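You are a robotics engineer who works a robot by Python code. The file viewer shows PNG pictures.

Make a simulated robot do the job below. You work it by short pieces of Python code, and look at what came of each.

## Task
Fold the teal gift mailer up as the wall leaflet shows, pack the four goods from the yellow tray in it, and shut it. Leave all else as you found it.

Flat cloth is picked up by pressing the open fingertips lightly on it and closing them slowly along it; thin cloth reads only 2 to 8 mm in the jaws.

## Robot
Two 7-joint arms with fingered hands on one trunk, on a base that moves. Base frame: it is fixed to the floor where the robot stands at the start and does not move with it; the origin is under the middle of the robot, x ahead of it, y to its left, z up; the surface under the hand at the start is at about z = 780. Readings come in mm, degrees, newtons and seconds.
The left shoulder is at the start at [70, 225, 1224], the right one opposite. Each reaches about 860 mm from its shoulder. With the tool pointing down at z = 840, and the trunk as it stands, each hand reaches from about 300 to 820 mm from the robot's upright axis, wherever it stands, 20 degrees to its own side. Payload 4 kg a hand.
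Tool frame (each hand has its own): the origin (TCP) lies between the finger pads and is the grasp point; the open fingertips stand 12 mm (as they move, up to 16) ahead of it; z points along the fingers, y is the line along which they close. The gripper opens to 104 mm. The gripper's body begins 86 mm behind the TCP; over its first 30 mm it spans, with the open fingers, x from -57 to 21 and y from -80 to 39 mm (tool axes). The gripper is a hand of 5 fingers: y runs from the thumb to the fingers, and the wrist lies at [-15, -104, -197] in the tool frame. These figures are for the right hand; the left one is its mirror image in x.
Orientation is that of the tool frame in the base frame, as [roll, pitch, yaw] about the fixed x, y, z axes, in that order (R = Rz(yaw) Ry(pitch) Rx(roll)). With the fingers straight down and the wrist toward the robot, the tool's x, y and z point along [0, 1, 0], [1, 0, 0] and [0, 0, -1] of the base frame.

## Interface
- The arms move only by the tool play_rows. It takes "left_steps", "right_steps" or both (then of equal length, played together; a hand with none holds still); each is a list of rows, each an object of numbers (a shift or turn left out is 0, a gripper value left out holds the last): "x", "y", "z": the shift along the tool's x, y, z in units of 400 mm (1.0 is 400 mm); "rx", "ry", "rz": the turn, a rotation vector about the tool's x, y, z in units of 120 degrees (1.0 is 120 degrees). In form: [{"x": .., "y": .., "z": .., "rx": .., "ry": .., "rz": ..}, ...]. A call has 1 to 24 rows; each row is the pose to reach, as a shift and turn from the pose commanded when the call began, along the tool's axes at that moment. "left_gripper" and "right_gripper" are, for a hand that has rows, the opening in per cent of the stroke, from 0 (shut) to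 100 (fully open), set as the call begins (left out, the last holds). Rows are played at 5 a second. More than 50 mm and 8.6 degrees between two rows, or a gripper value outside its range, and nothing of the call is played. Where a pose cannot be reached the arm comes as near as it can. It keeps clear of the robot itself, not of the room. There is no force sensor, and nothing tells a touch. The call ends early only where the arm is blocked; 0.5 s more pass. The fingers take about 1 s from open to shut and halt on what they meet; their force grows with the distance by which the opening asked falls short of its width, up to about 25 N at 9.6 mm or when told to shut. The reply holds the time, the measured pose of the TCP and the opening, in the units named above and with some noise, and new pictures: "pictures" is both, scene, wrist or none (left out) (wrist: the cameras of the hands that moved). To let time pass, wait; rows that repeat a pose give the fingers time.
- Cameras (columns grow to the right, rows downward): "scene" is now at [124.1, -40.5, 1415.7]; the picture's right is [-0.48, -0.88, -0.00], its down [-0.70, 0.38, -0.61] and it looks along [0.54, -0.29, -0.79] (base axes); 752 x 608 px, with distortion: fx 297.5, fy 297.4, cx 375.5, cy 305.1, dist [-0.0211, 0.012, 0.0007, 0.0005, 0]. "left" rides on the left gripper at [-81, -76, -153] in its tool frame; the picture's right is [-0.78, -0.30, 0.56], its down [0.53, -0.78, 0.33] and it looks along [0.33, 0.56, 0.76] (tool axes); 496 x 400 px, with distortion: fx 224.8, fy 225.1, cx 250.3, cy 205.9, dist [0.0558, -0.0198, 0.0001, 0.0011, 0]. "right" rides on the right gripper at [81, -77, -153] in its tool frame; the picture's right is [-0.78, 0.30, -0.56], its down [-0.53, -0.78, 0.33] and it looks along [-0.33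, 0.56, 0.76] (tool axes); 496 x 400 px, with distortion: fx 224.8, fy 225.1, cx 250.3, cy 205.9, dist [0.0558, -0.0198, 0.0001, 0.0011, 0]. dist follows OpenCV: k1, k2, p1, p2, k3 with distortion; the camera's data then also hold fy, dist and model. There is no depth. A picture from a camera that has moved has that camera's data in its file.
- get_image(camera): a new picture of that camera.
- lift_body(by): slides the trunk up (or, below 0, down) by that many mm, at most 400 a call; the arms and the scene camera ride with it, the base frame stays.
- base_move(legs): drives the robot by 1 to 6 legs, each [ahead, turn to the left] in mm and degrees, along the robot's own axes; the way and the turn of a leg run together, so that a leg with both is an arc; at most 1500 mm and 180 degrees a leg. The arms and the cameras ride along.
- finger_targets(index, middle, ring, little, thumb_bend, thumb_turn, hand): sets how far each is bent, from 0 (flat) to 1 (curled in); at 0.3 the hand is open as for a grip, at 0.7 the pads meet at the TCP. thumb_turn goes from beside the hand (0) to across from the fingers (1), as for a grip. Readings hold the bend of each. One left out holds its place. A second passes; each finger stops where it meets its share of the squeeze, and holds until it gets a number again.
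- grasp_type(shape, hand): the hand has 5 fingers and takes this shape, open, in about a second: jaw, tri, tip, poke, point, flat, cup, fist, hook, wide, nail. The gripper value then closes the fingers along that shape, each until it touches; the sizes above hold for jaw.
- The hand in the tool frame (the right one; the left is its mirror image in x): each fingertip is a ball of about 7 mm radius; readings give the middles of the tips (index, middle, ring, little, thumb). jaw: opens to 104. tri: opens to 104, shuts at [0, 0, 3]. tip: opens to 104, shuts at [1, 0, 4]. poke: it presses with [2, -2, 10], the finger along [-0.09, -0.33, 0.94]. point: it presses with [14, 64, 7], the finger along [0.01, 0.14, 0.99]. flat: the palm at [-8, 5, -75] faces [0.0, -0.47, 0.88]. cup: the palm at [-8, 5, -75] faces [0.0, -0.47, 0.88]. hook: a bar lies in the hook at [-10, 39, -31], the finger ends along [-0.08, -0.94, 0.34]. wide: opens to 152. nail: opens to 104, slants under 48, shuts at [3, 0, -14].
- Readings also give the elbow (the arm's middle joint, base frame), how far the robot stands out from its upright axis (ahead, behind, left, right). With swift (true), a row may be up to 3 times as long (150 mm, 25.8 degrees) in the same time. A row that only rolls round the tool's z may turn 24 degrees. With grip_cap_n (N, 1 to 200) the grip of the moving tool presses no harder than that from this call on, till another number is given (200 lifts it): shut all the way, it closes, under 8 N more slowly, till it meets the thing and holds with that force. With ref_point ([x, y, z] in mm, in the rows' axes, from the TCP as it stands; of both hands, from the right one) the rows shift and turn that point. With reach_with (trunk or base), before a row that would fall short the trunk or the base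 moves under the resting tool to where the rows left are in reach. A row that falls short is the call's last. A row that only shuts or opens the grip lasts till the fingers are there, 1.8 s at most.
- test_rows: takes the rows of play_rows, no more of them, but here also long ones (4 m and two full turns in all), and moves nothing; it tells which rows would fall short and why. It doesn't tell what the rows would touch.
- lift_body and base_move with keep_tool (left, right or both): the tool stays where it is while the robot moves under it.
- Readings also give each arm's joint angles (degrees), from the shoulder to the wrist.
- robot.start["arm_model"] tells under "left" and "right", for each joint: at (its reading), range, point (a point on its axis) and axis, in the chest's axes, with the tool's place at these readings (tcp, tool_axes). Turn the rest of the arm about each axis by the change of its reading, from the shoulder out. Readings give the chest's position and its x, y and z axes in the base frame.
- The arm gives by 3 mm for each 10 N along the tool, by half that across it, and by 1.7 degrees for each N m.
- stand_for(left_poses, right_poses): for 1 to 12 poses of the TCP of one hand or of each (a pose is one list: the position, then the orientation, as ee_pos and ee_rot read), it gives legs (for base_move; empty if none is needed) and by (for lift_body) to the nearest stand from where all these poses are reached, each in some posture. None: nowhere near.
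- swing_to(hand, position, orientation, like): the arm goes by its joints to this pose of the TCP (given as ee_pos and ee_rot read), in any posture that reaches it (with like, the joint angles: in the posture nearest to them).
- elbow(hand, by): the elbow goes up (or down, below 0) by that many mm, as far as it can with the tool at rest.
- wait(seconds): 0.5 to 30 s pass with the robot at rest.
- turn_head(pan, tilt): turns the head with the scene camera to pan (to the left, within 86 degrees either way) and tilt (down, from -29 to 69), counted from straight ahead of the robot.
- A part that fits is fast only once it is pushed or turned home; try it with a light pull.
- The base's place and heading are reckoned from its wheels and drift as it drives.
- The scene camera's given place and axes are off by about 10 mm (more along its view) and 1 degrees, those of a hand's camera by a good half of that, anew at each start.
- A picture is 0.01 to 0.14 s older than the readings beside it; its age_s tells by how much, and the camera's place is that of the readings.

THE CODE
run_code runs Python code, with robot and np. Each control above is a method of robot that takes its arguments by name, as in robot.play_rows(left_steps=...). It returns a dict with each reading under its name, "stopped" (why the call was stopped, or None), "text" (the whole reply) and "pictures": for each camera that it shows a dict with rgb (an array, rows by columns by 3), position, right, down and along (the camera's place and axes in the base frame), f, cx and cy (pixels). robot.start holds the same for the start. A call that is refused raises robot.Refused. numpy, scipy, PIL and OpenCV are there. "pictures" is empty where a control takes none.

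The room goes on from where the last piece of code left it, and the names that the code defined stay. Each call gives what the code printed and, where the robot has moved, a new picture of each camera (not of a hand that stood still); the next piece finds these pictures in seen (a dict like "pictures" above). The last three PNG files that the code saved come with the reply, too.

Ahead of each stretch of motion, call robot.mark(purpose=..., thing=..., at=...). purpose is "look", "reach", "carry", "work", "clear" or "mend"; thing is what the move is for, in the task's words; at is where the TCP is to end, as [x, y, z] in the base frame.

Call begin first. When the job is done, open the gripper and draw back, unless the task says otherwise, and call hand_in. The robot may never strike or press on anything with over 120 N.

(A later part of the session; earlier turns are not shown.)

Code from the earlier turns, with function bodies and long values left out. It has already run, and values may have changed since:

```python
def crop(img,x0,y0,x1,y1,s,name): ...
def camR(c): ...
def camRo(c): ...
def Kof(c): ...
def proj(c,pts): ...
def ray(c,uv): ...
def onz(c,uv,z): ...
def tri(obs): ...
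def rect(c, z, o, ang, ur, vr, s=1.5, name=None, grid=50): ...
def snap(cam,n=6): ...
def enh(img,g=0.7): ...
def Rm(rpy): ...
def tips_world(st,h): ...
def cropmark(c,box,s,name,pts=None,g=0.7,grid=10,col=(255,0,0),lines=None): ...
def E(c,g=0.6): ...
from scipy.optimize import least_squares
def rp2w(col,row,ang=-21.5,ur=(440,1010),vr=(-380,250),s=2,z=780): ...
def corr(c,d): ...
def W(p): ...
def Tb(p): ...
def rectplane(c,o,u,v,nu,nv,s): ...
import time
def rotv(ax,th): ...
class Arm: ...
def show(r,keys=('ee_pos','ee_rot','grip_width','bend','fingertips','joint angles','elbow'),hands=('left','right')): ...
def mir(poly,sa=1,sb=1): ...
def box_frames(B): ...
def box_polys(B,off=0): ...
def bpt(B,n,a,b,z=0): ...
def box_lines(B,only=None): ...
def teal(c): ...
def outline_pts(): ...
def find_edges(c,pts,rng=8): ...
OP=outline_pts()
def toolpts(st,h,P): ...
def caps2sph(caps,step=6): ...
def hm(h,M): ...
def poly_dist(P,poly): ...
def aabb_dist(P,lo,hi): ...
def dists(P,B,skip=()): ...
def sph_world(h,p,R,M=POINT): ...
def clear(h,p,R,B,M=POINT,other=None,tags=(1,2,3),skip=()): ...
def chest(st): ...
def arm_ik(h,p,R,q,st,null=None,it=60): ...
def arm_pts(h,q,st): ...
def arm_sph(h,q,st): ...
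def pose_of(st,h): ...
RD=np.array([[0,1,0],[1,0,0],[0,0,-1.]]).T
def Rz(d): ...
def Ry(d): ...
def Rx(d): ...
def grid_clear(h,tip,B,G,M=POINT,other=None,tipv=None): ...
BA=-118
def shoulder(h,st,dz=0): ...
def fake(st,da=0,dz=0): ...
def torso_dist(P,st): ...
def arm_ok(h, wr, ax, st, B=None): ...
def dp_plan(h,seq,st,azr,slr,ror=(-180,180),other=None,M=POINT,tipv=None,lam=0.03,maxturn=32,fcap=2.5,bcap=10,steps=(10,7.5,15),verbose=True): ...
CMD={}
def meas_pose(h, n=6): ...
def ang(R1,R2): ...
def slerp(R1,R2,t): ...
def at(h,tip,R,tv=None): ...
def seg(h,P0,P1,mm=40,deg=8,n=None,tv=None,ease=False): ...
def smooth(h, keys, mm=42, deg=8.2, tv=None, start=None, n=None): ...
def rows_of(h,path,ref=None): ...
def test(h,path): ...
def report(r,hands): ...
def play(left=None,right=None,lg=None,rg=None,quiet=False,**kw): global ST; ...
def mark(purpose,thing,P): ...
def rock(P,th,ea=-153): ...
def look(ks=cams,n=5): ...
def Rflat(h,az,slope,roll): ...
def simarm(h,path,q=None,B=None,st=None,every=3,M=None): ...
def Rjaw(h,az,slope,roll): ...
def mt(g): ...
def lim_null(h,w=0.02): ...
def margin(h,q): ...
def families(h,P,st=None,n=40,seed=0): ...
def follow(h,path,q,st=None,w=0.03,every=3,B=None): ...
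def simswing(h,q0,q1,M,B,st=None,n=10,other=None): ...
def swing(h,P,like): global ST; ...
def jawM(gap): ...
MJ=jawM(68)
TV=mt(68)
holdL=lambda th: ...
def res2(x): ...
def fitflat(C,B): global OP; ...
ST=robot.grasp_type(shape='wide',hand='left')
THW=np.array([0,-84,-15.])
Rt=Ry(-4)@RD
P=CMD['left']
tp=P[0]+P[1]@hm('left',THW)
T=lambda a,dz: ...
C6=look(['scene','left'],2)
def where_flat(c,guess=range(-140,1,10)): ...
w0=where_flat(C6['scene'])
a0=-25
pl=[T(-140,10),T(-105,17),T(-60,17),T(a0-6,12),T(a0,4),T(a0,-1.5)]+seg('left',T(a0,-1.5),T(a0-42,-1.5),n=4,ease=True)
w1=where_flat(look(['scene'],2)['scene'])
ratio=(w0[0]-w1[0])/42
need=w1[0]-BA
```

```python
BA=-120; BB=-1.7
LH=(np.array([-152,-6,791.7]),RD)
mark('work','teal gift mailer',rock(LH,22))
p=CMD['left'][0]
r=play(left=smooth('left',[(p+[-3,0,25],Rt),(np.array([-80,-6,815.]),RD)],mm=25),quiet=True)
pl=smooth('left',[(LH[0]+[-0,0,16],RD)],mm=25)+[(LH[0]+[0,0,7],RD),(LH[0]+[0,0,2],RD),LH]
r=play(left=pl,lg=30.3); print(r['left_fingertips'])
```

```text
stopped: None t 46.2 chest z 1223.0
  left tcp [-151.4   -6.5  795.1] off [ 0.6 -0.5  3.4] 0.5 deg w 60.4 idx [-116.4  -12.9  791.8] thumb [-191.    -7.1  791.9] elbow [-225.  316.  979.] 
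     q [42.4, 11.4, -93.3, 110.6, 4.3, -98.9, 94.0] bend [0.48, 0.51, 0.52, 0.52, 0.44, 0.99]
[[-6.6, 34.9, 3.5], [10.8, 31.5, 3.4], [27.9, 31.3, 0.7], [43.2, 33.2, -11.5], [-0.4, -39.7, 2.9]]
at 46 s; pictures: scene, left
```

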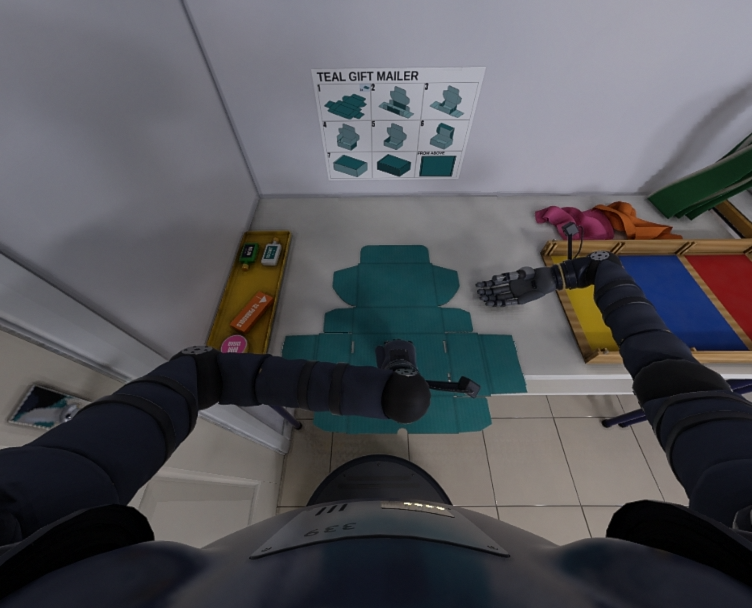

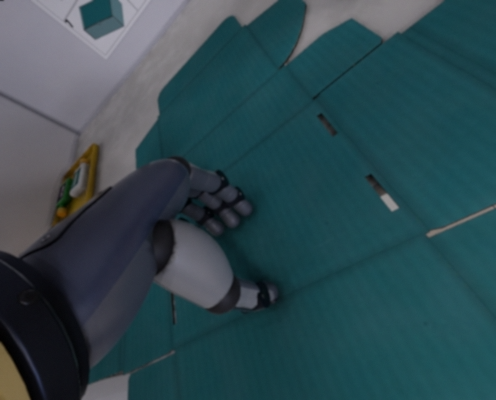

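```python
LH=(np.array([-146,-6,791.7]),RD)
r=play(left=[LH]+[rock(LH,t) for t in (2,7,13,18,21,22)],lg=31); print(r['left_fingertips'])
C7=look()
B=dict(a=BA,b=BB,tilt=21)
cropmark(C7['right'],(0,0,496,400),2.4,'a.png',g=0.6,lines=box_lines(B),grid=0)
cropmark(C7['scene'],(250,190,600,460),3.4,'b.png',g=0.6,lines=box_lines(B),grid=0)
```

```text
stopped: None t 48.1 chest z 1222.6
  left tcp [-149.2   -5.6  798.7] off [2.4 0.4 5.4] 0.4 deg w 41.5 idx [-119.5  -11.8  806.8] thumb [-165.5   -7.4  791.1] elbow [-246.  311.  964.] 
     q [38.9, 9.9, -104.7, 109.3, -22.9, -103.5, 99.9] bend [0.53, 0.53, 0.52, 0.52, 0.58, 1.0]
[[-6.1, 30.5, 3.7], [11.6, 30.6, 3.4], [27.9, 31.3, 0.7], [43.2, 33.2, -11.5], [-1.8, -18.0, 0.9]]
at 49 s; pictures: scene, left, a.png, b.png
```

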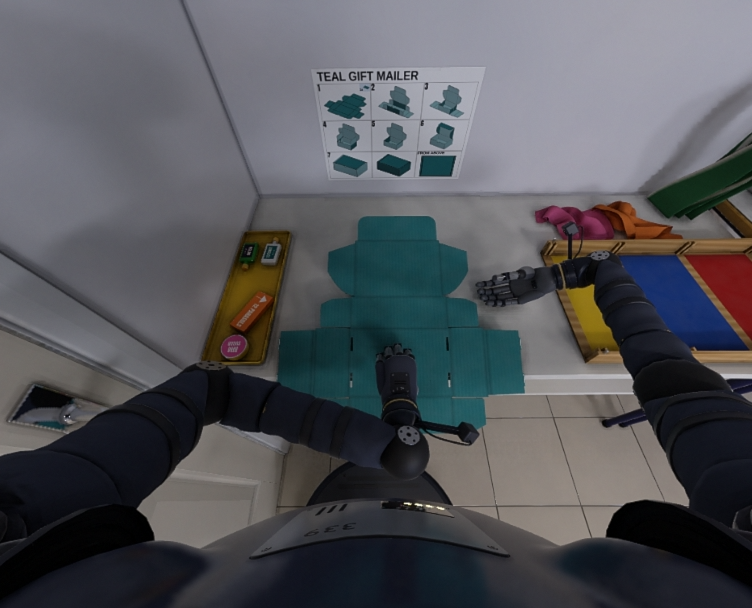

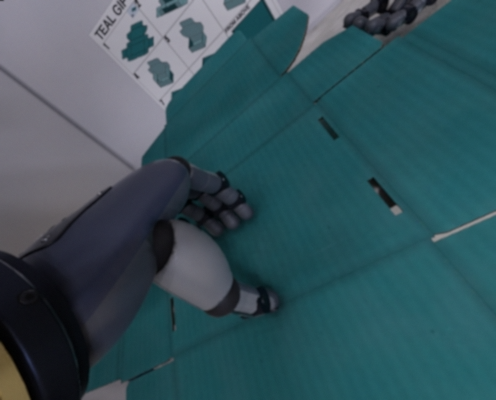

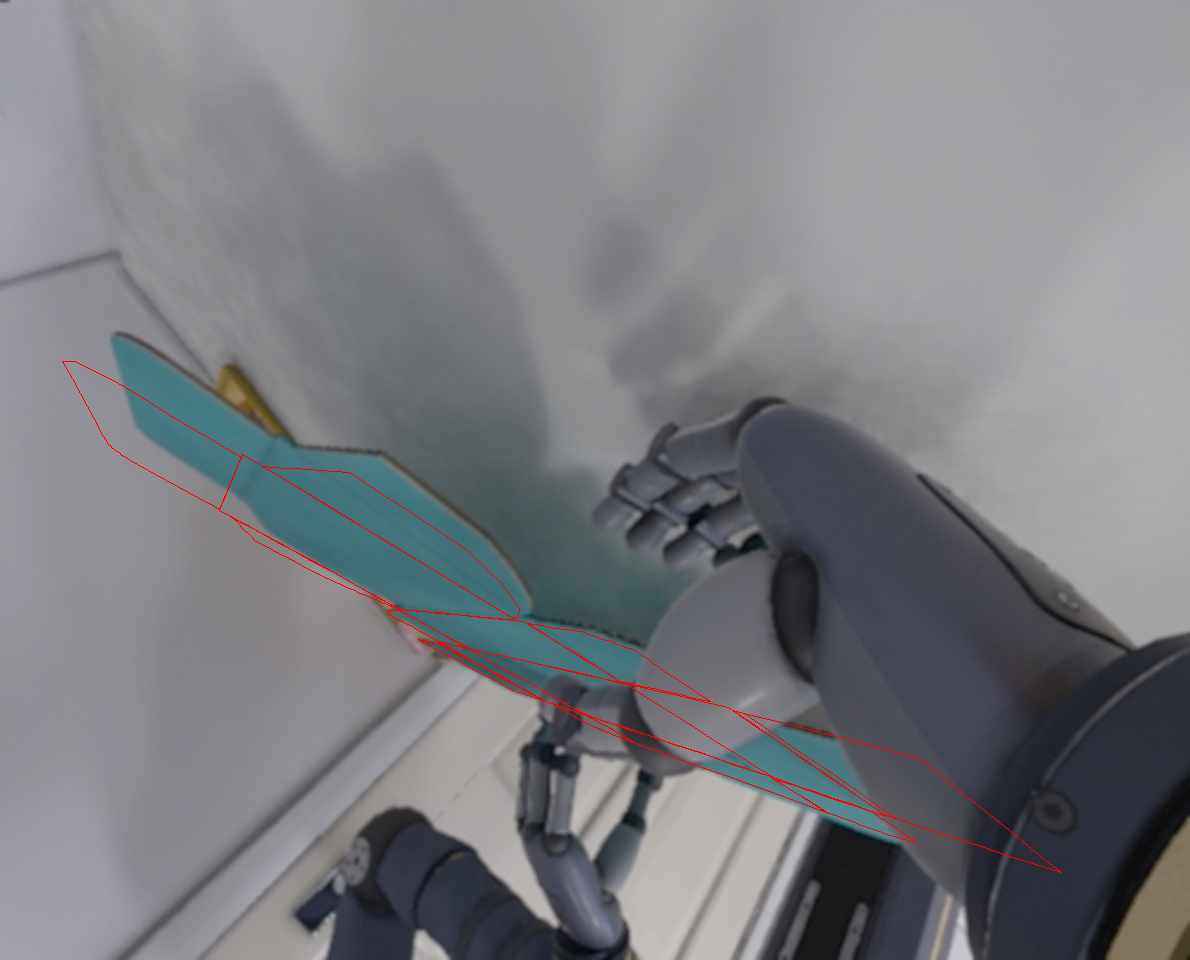

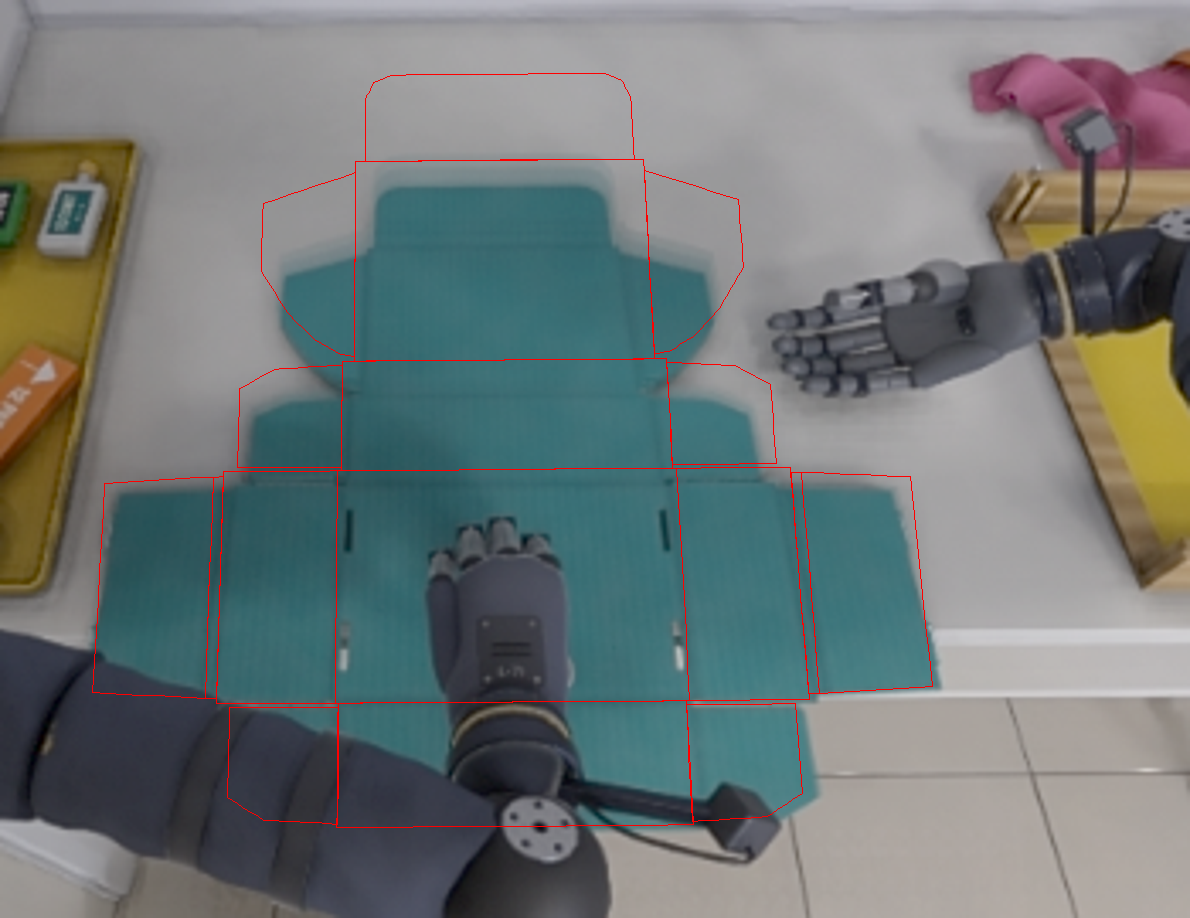

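```python
def lidtop(c):
    t=teal(c)[180:330,385:405].mean(1); return 180+np.argmax(t>0.45)
for i in range(6):
    c=robot.get_image(camera='scene')['pictures']['scene']; print(lidtop(c),end=' '); time.sleep(0.15)
C7=look(n=2)
B=dict(a=BA,b=BB,tilt=20,back=-3,lid=-2)
cropmark(C7['right'],(0,0,496,400),2.4,'a.png',g=0.6,lines=box_lines(B),grid=0)
cropmark(C7['scene'],(250,190,600,460),3.4,'b.png',g=0.6,lines=box_lines(B),grid=0)
cropmark(C7['left'],(150,150,330,350),5,'c.png',g=0.5,grid=0,pts=tips_world(ST,'left'))
```

```text
216 216 216 216 216 216
at 49 s; pictures: a.png, b.png, c.png
```

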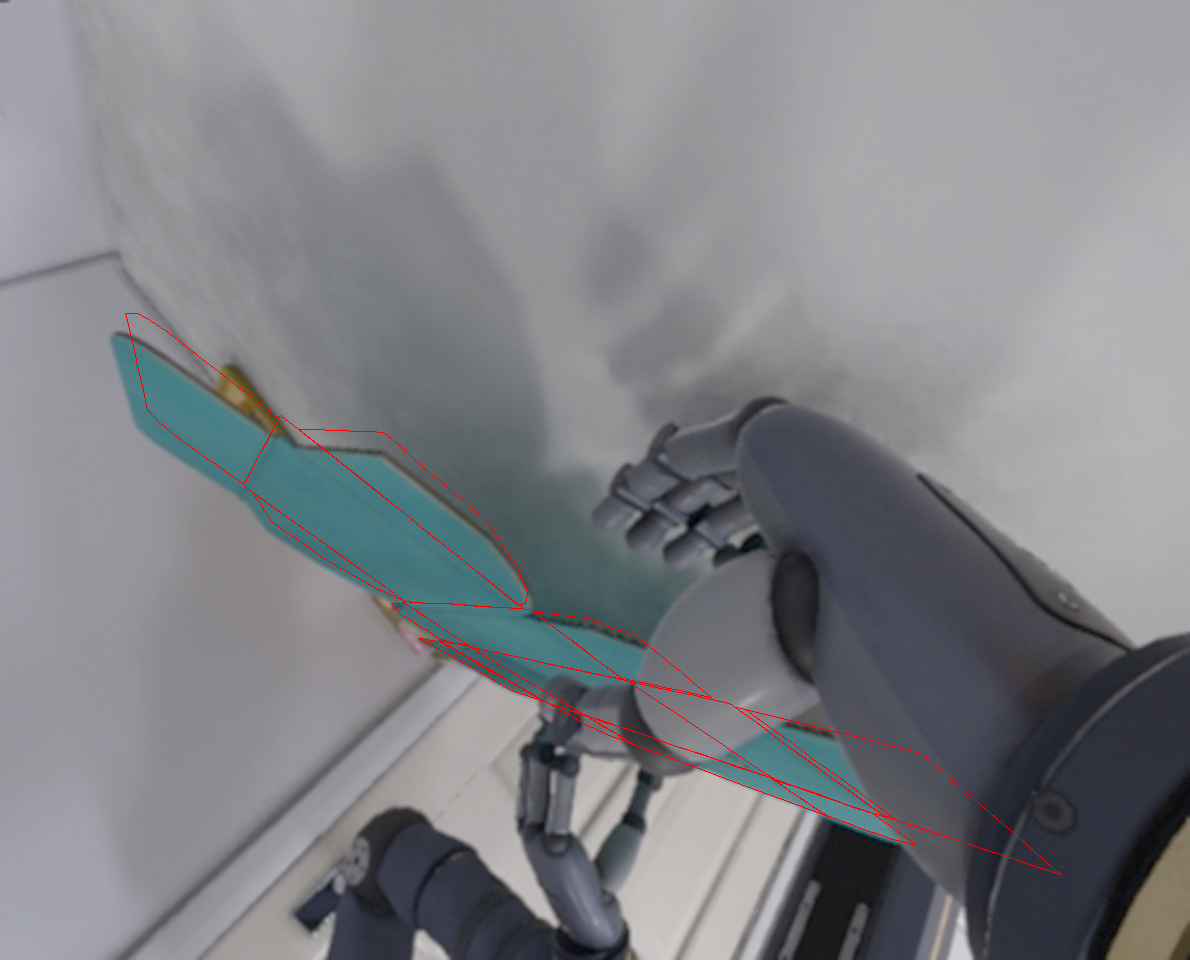

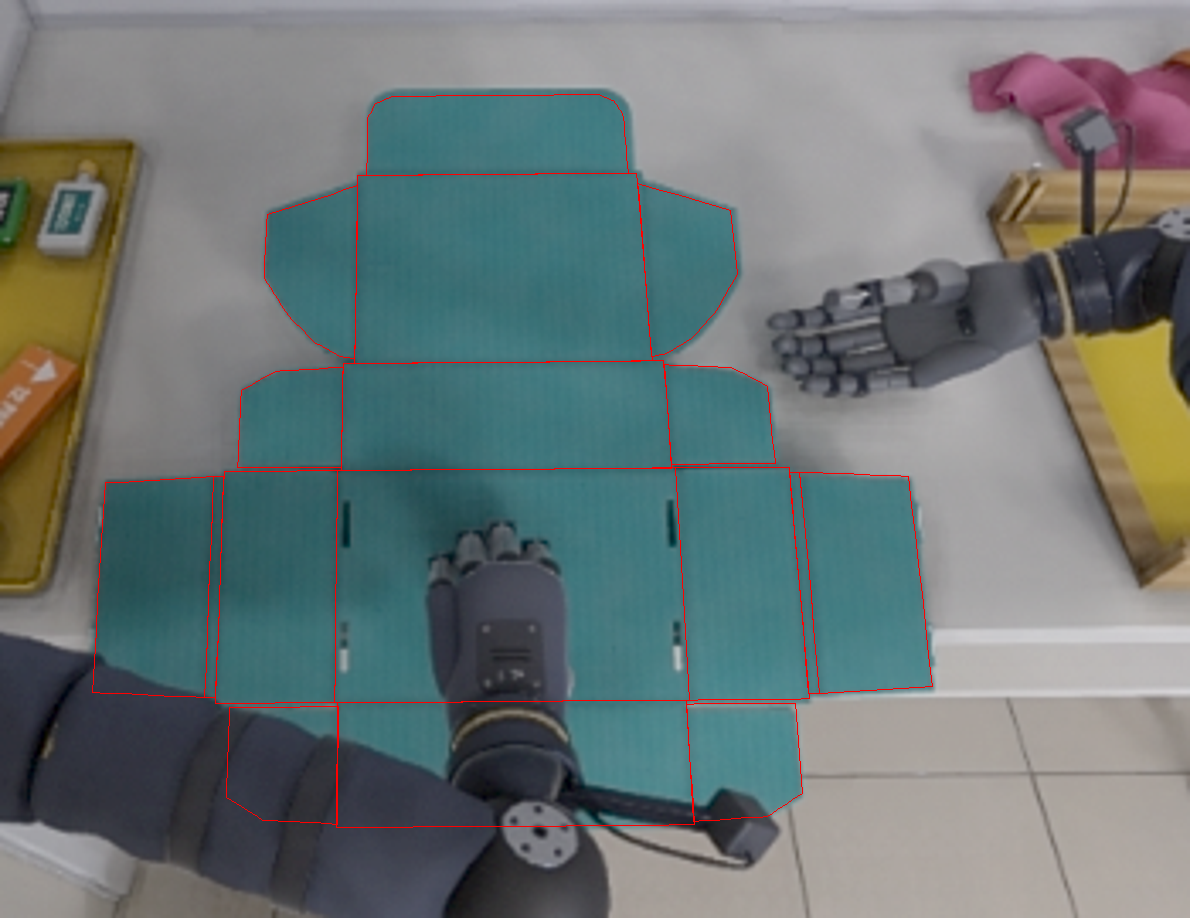

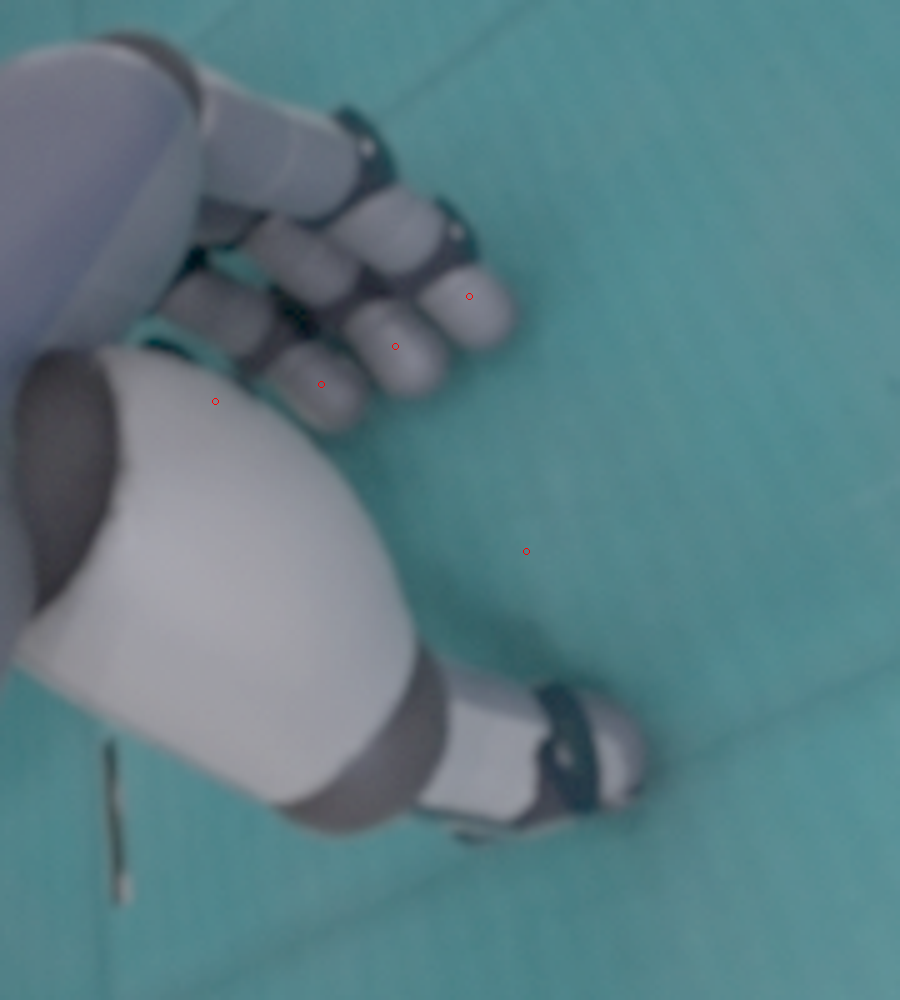

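```python
holdL=lambda th: sph_world('left',*rock((LH[0]+[0,0,3],RD),th),jawM(66))
B0=dict(a=BA,b=BB)
BW=[(dict(B0,tilt=21,back=-2),(105,-8,158)),(dict(B0,tilt=11,back=20),(108,-8,148)),(dict(B0,back=45),(115,-4,135)),(dict(B0,back=70),(120,2,116)),(dict(B0,back=95),(122,9,98)),(dict(B0,back=120),(124,16,86))]
def bwpose(B,o,off=9.5): return at('right',bpt(B,'back',74.5+76,-93,-off),Rjaw('right',*o),TV)
keys=[bwpose(B,o) for B,o in BW]
for (B,o),P in zip(BW,keys): print(clear('right',*P,B,MJ,other=holdL(B.get('tilt',0))),clear('right',*P,B,MJ,tags=(0,))[0],(P[0]+P[1]@TV).round())
ENT=bwpose(*BW[0],off=18)
pe=smooth('right',[ENT],mm=24,tv=TV)
for P in pe: print(clear('right',*P,BW[0][0],MJ,tags=(0,1,2,3),other=holdL(21)))
print(test('right',pe+smooth('right',keys,start=ENT,tv=TV)))
```

```text
[(-3.3, 'earBR', 2), (7.5, 'dustR', 2), (8.1, 'lid', 1)] (0.8, 'lid', 0) [ 22. -95. 833.]
[(-0.1, 'earBR', 2), (9.4, 'lid', 1), (9.5, 'dustR', 1)] (1.3, 'lid', 0) [ 22. -95. 831.]
[(6.5, 'table', 1), (8.1, 'earBR', 2), (10.0, 'lid', 1)] (1.2, 'lid', 0) [ 15. -95. 826.]
[(12.4, 'lid', 1), (13.0, 'dustR', 1), (13.8, 'earBR', 2)] (1.7, 'back', 0) [-11. -95. 847.]
[(13.8, 'back', 1), (14.6, 'lid', 1), (14.9, 'earBR', 1)] (1.7, 'back', 0) [-43. -95. 856.]
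[(10.9, 'back', 1), (12.6, 'earBR', 1), (13.4, 'dustR', 1)] (-0.8, 'back', 0) [-75. -95. 850.]
[(10.1, 'table', 1), (26.7, 'earBR', 0), (34.0, 'dustR', 0)]
[(10.2, 'table', 1), (18.6, 'earBR', 0), (21.1, 'dustR', 0)]
[(10.3, 'table', 1), (13.4, 'dustR', 0), (15.4, 'earBR', 0)]
[(10.4, 'table', 1), (11.6, 'dustR', 0), (14.1, 'earBR', 0)]
[(10.2, 'dustR', 0), (10.3, 'lid', 0), (10.5, 'table', 1)]
[(1.7, 'earBR', 2), (9.3, 'lid', 0), (10.2, 'back', 0)]
every row is in reach
at 49 s; pictures: scene
```

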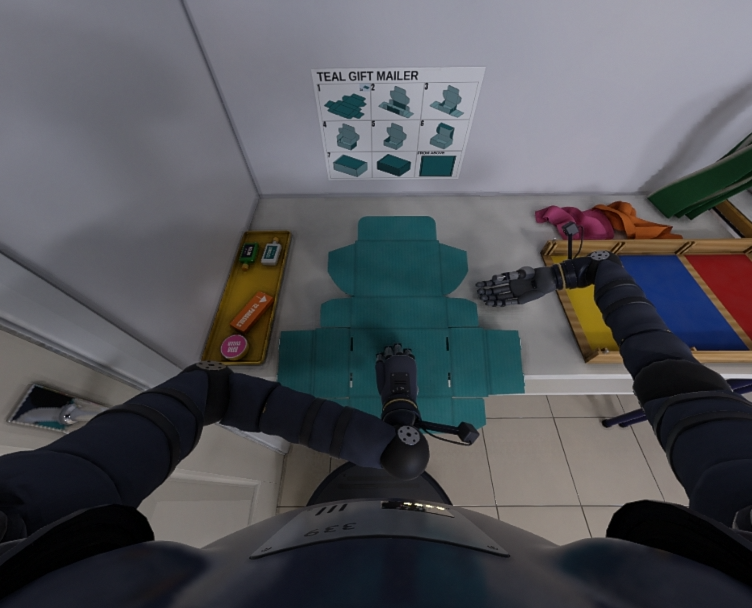

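```python
def bw_state(s):
    S=[0,1,2,3,4,5,6]; tl=[21,11,0,0,0,0,0]; bk=[-2,23,50,72,95,120,135]
    O=np.array([(104,-8,158),(107,-8,148),(114,-3,133),(120,2,115),(122,9,98),(124,16,86),(124,22,78)],float)
    return dict(B0,tilt=np.interp(s,S,tl),back=np.interp(s,S,bk)),[np.interp(s,S,O[:,i]) for i in range(3)]
def bwpose(B,o,off=9.5): return at('right',bpt(B,'back',74.5+79,-96,-off),Rjaw('right',*o),TV)
ENT=bwpose(*bw_state(0),off=17)
mark('reach','teal gift mailer',ENT)
play(right=smooth('right',[ENT],mm=26,tv=TV),quiet=True)
ss=[0,0.25,0.6,1.0,1.4,1.75,2.05,2.4,2.75,3.1,3.45,3.78,4.0]
pr=[bwpose(*bw_state(s)) for s in ss]
pl=[rock(LH,np.interp(s,[0,1,2],[22,11.5,0])) for s in ss]
mark('work','teal gift mailer',pr[-1])
r=play(left=pl,right=pr)
C8=look(n=2)
B=dict(B0,back=95)
cropmark(C8['right'],(0,0,496,400),2.4,'a.png',g=0.6,lines=box_lines(B),grid=0)
cropmark(C8['scene'],(250,190,600,460),3.4,'b.png',g=0.6,lines=box_lines(B),grid=0)
```

```text
stopped: None t 54.3 chest z 1224.4
  left tcp [-147.8   -7.   794.6] off [-1.8 -1.   2.9] 0.5 deg w 48.8 idx [-113.6  -12.9  790.7] thumb [-179.6   -6.6  791.6] elbow [-234.  320.  972.] 
     q [39.7, 11.7, -90.2, 110.1, 2.3, -97.9, 90.4] bend [0.49, 0.52, 0.52, 0.52, 0.51, 1.0]
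  right tcp [ -68.2 -116.4  873.6] off [ 1.2 -0.4 -1.1] 0.3 deg w 54.3 idx [-41.9 -94.7 874.3] thumb [-100.5 -133.1  878. ] elbow [-362. -339.  945.] 
     q [12.3, 29.7, -10.3, 76.6, 109.5, -81.4, -2.0] bend [0.5, 0.49, 0.48, 0.49, 0.5, 1.0]
at 54 s; pictures: scene, right, left, a.png, b.png
```

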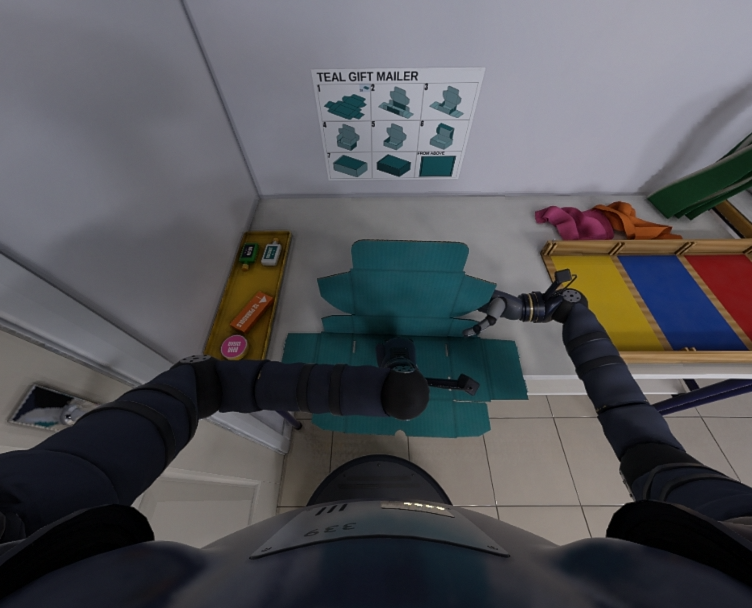

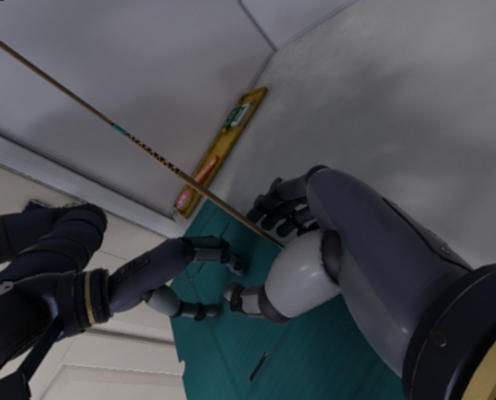

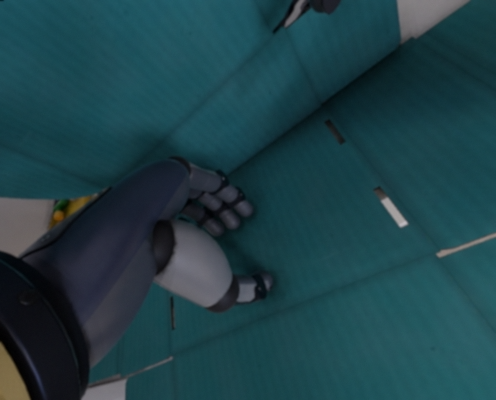

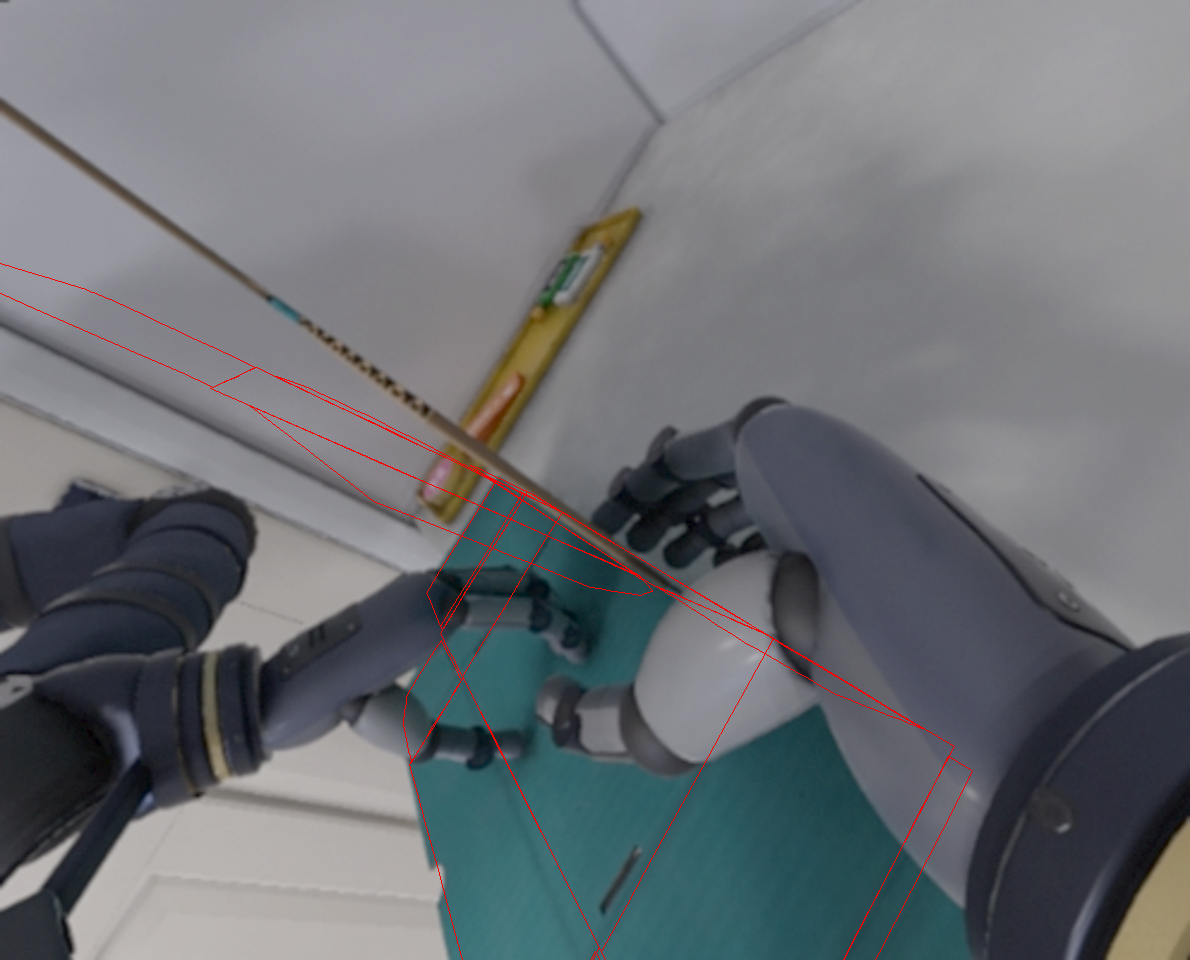

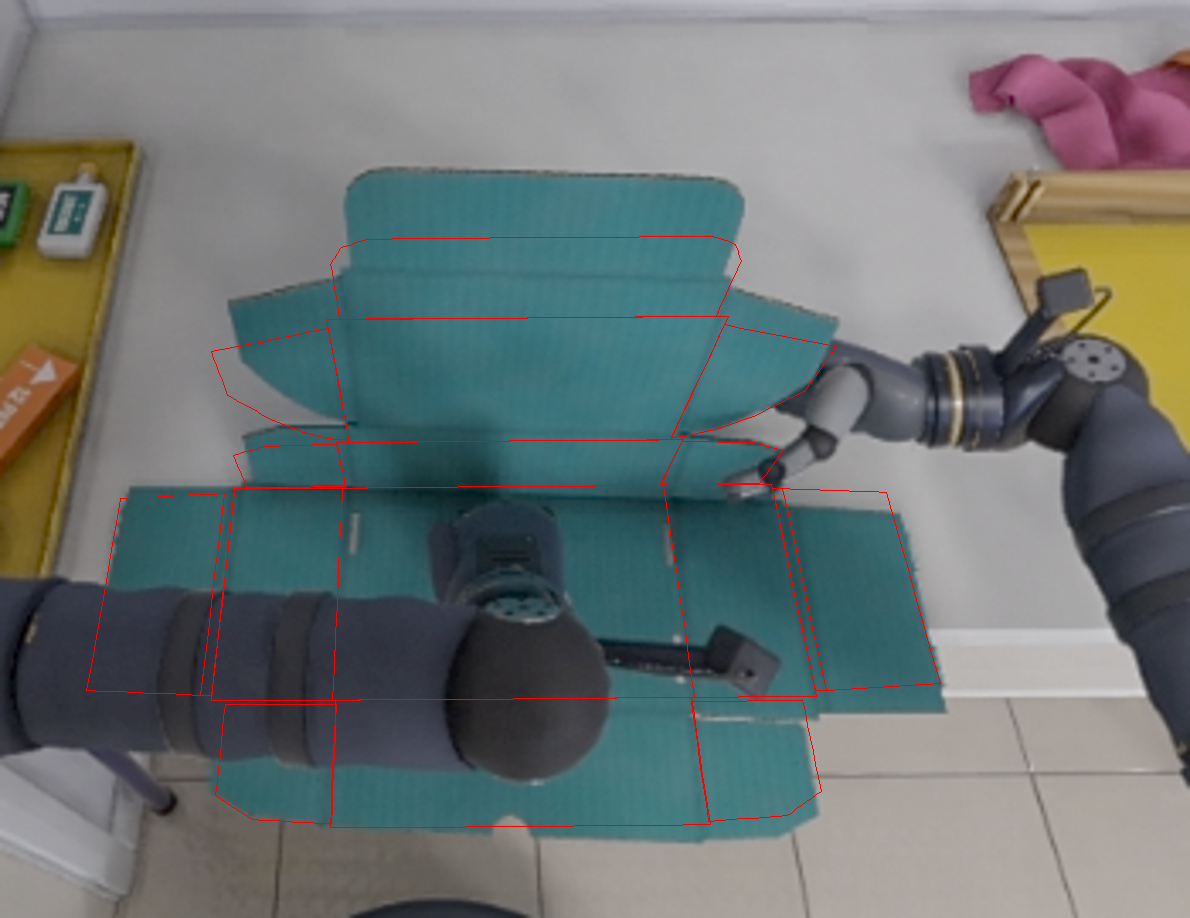

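```python
def px(box,s,x,y): return (box[0]+x/s-0.5,box[1]+y/s-0.5)
def fitB(B,free,picks,prior=None):
    B=dict(B)
    def f(x):
        Bx=dict(B,**dict(zip(free,x))); r=[]
        for c,n,ab,uv in picks: r+=list(proj(c,W(bpt(Bx,n,*ab)))[0]-uv)
        r+=[(xx-B.get(k,0))/(prior or {}).get(k,60) for k,xx in zip(free,x)]
        return r
    s=least_squares(f,[B.get(k,0)+1e-3 for k in free]); Bx=dict(B,**{k:round(float(v),1) for k,v in zip(free,s.x)})
    print(Bx,'res',np.round(np.linalg.norm(s.fun[:2*len(picks)].reshape(-1,2),axis=1),1)); return Bx
bx=(250,190,600,460); c=C8['scene']; P_=lambda x,y:px(bx,3.4,x,y)
B=fitB(dict(B0,back=90),['a','b','yaw','back','lid'],[(c,'inR',(67.5,-268.5),P_(900,515)),(c,'inR',(-67.5,-268.5),P_(945,712)),(c,'inL',(67.5,268.5),P_(130,487)),(c,'dustL',(265,168),P_(229,301)),(c,'dustR',(265,-168),P_(838,320)),
(c,'base',(39.5,107.5),P_(355,533)),(c,'base',(39.5,-107.5),P_(669,543)),(c,'front',(-139,0),P_(511,817)),(c,'lid',(296.5,102.5),P_(341,269)),(c,'lid',(296.5,-102.5),P_(731,278)),(c,'earBL',(131,180),P_(243,437))],prior={'lid':3})
cropmark(C8['right'],(0,0,496,400),2.4,'a.png',g=0.6,lines=box_lines(B),grid=0)
cropmark(C8['left'],(0,0,496,400),2.4,'b.png',g=0.5,lines=box_lines(B),grid=0)
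```

```text
{'a': -124.4, 'b': -3.2, 'back': 85.5, 'yaw': -2.8, 'lid': 0.9} res [0.2 0.1 0.3 0.5 0.4 0.5 0.2 0.3 0.7 0.3 0.2]
at 54 s; pictures: a.png, b.png
```

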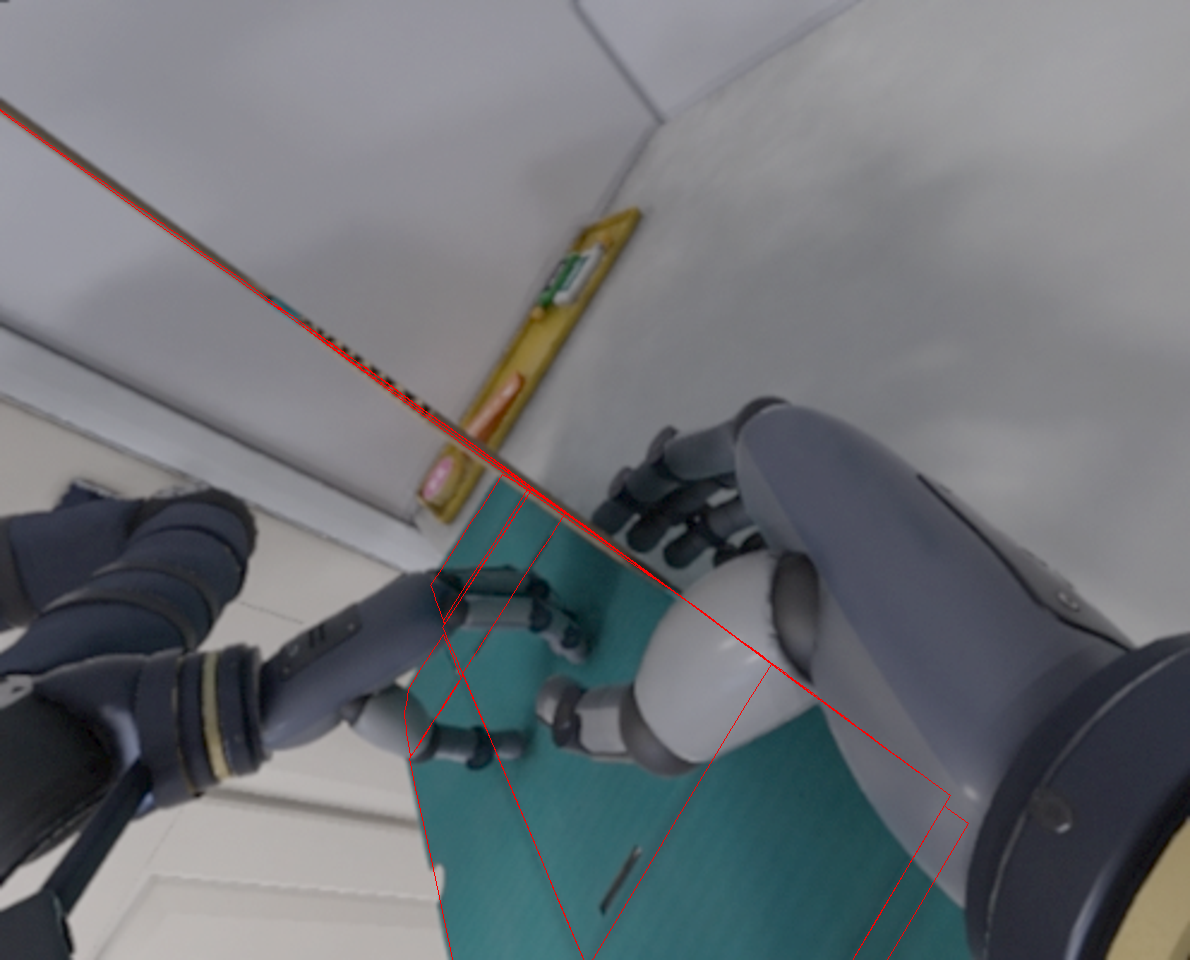

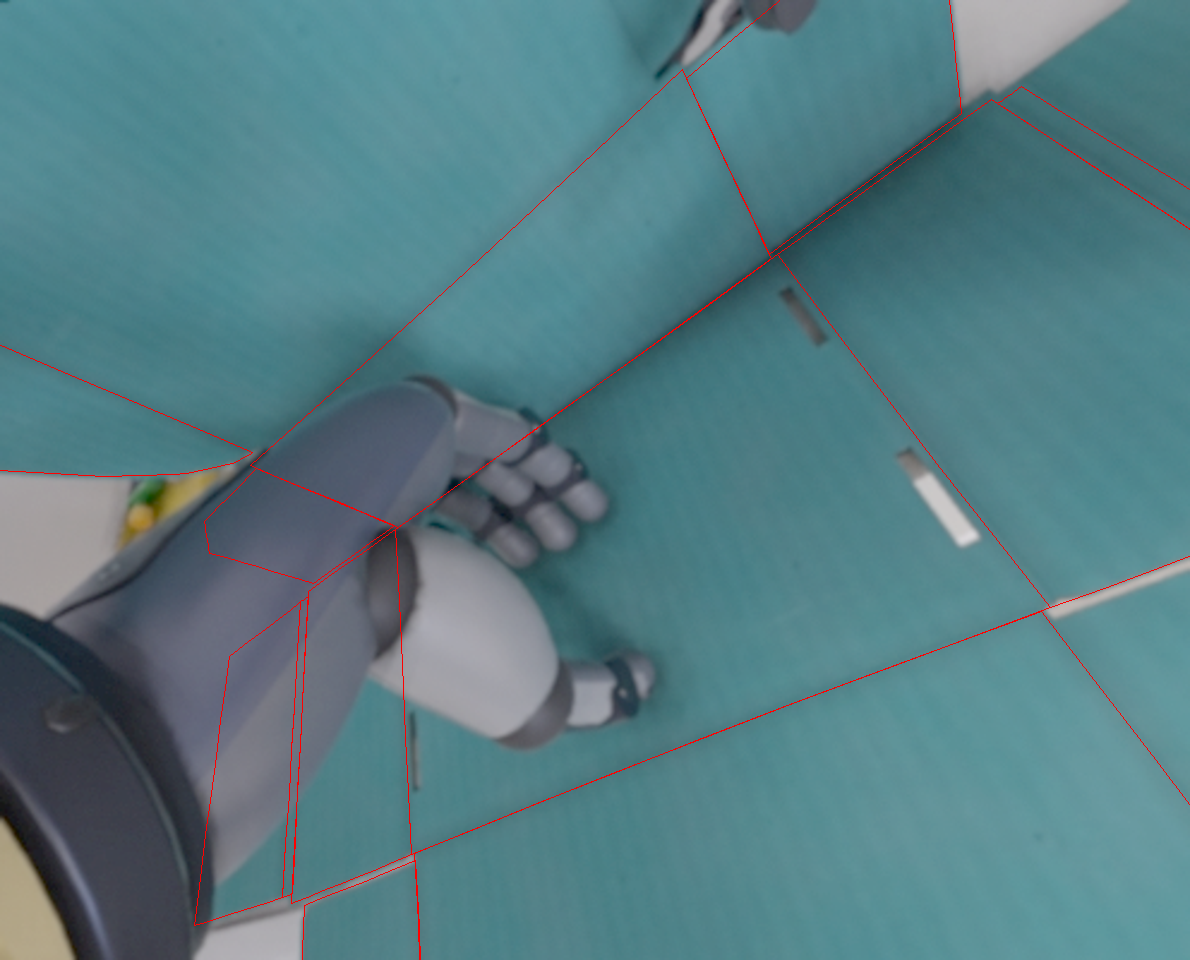

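```python
B0=dict(a=-124.4,b=-3.2,yaw=-2.8)
def bw_o(deg):
    bk=[50,72,95,120,135]; O=np.array([(114,-3,133),(120,2,115),(122,9,98),(124,16,86),(124,22,78)],float)
    o=[np.interp(deg,bk,O[:,i]) for i in range(3)]; o[0]+=B0['yaw']*0; return o
def bwp(deg,off=10.5): return bwpose(dict(B0,back=deg),bw_o(deg+8),off)
print(np.linalg.norm(bwp(85.5)[0]-CMD['right'][0]),ang(bwp(85.5)[1],CMD['right'][1]))
LH=(np.array([-149,-6,790.]),RD)
for d in (112,118): print(d,clear('left',LH[0]+[0,0,5],RD,dict(B0,back=d),jawM(64),skip=('base','table')),clear('right',*bwp(d),dict(B0,back=d),MJ,other=sph_world('left',LH[0],RD,jawM(64))))
mark('work','teal gift mailer',bwp(112))
pr=[bwp(d) for d in (87,94,102,109,112,112,107,98,89,80,74)]
r=play(left=[LH],right=pr)
C8=look(n=2)
B=dict(B0,back=88)
cropmark(C8['right'],(0,0,496,400),2.4,'a.png',g=0.6,lines=box_lines(B),grid=0)
cropmark(C8['scene'],(250,190,600,460),3.4,'b.png',g=0.6,lines=box_lines(B),grid=0)
```

```text
7.692135704678876 1.2242265808806652
112 [(13.6, 'back', 1), (13.9, 'lid', 1), (22.4, 'front', 1)] [(14.9, 'back', 1), (15.8, 'earBR', 1), (16.5, 'lid', 1)]
118 [(2.9, 'lid', 1), (6.1, 'back', 1), (22.4, 'front', 1)] [(14.4, 'back', 1), (15.3, 'earBR', 1), (15.9, 'dustR', 1)]
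stopped: None t 57.0 chest z 1224.4
  left tcp [-148.1   -5.6  795.4] off [0.9 0.4 5.4] 0.7 deg w 46.7 idx [-118.5  -11.1  791.6] thumb [-179.7   -5.9  791.9] elbow [-239.  320.  973.] 
     q [39.5, 11.8, -90.3, 110.4, 2.0, -97.9, 90.5] bend [0.52, 0.52, 0.52, 0.52, 0.52, 1.0]
  right tcp [ -46.8 -123.1  872.3] off [-0.1 -2.  -0.9] 0.2 deg w 55.2 idx [ -18.3 -102.2  867.1] thumb [ -78.4 -138.2  883.1] elbow [-344. -341.  955.] 
     q [16.4, 30.1, -12.5, 72.0, 108.0, -81.9, 7.8] bend [0.49, 0.48, 0.48, 0.49, 0.5, 1.0]
at 57 s; pictures: scene, right, a.png, b.png
```

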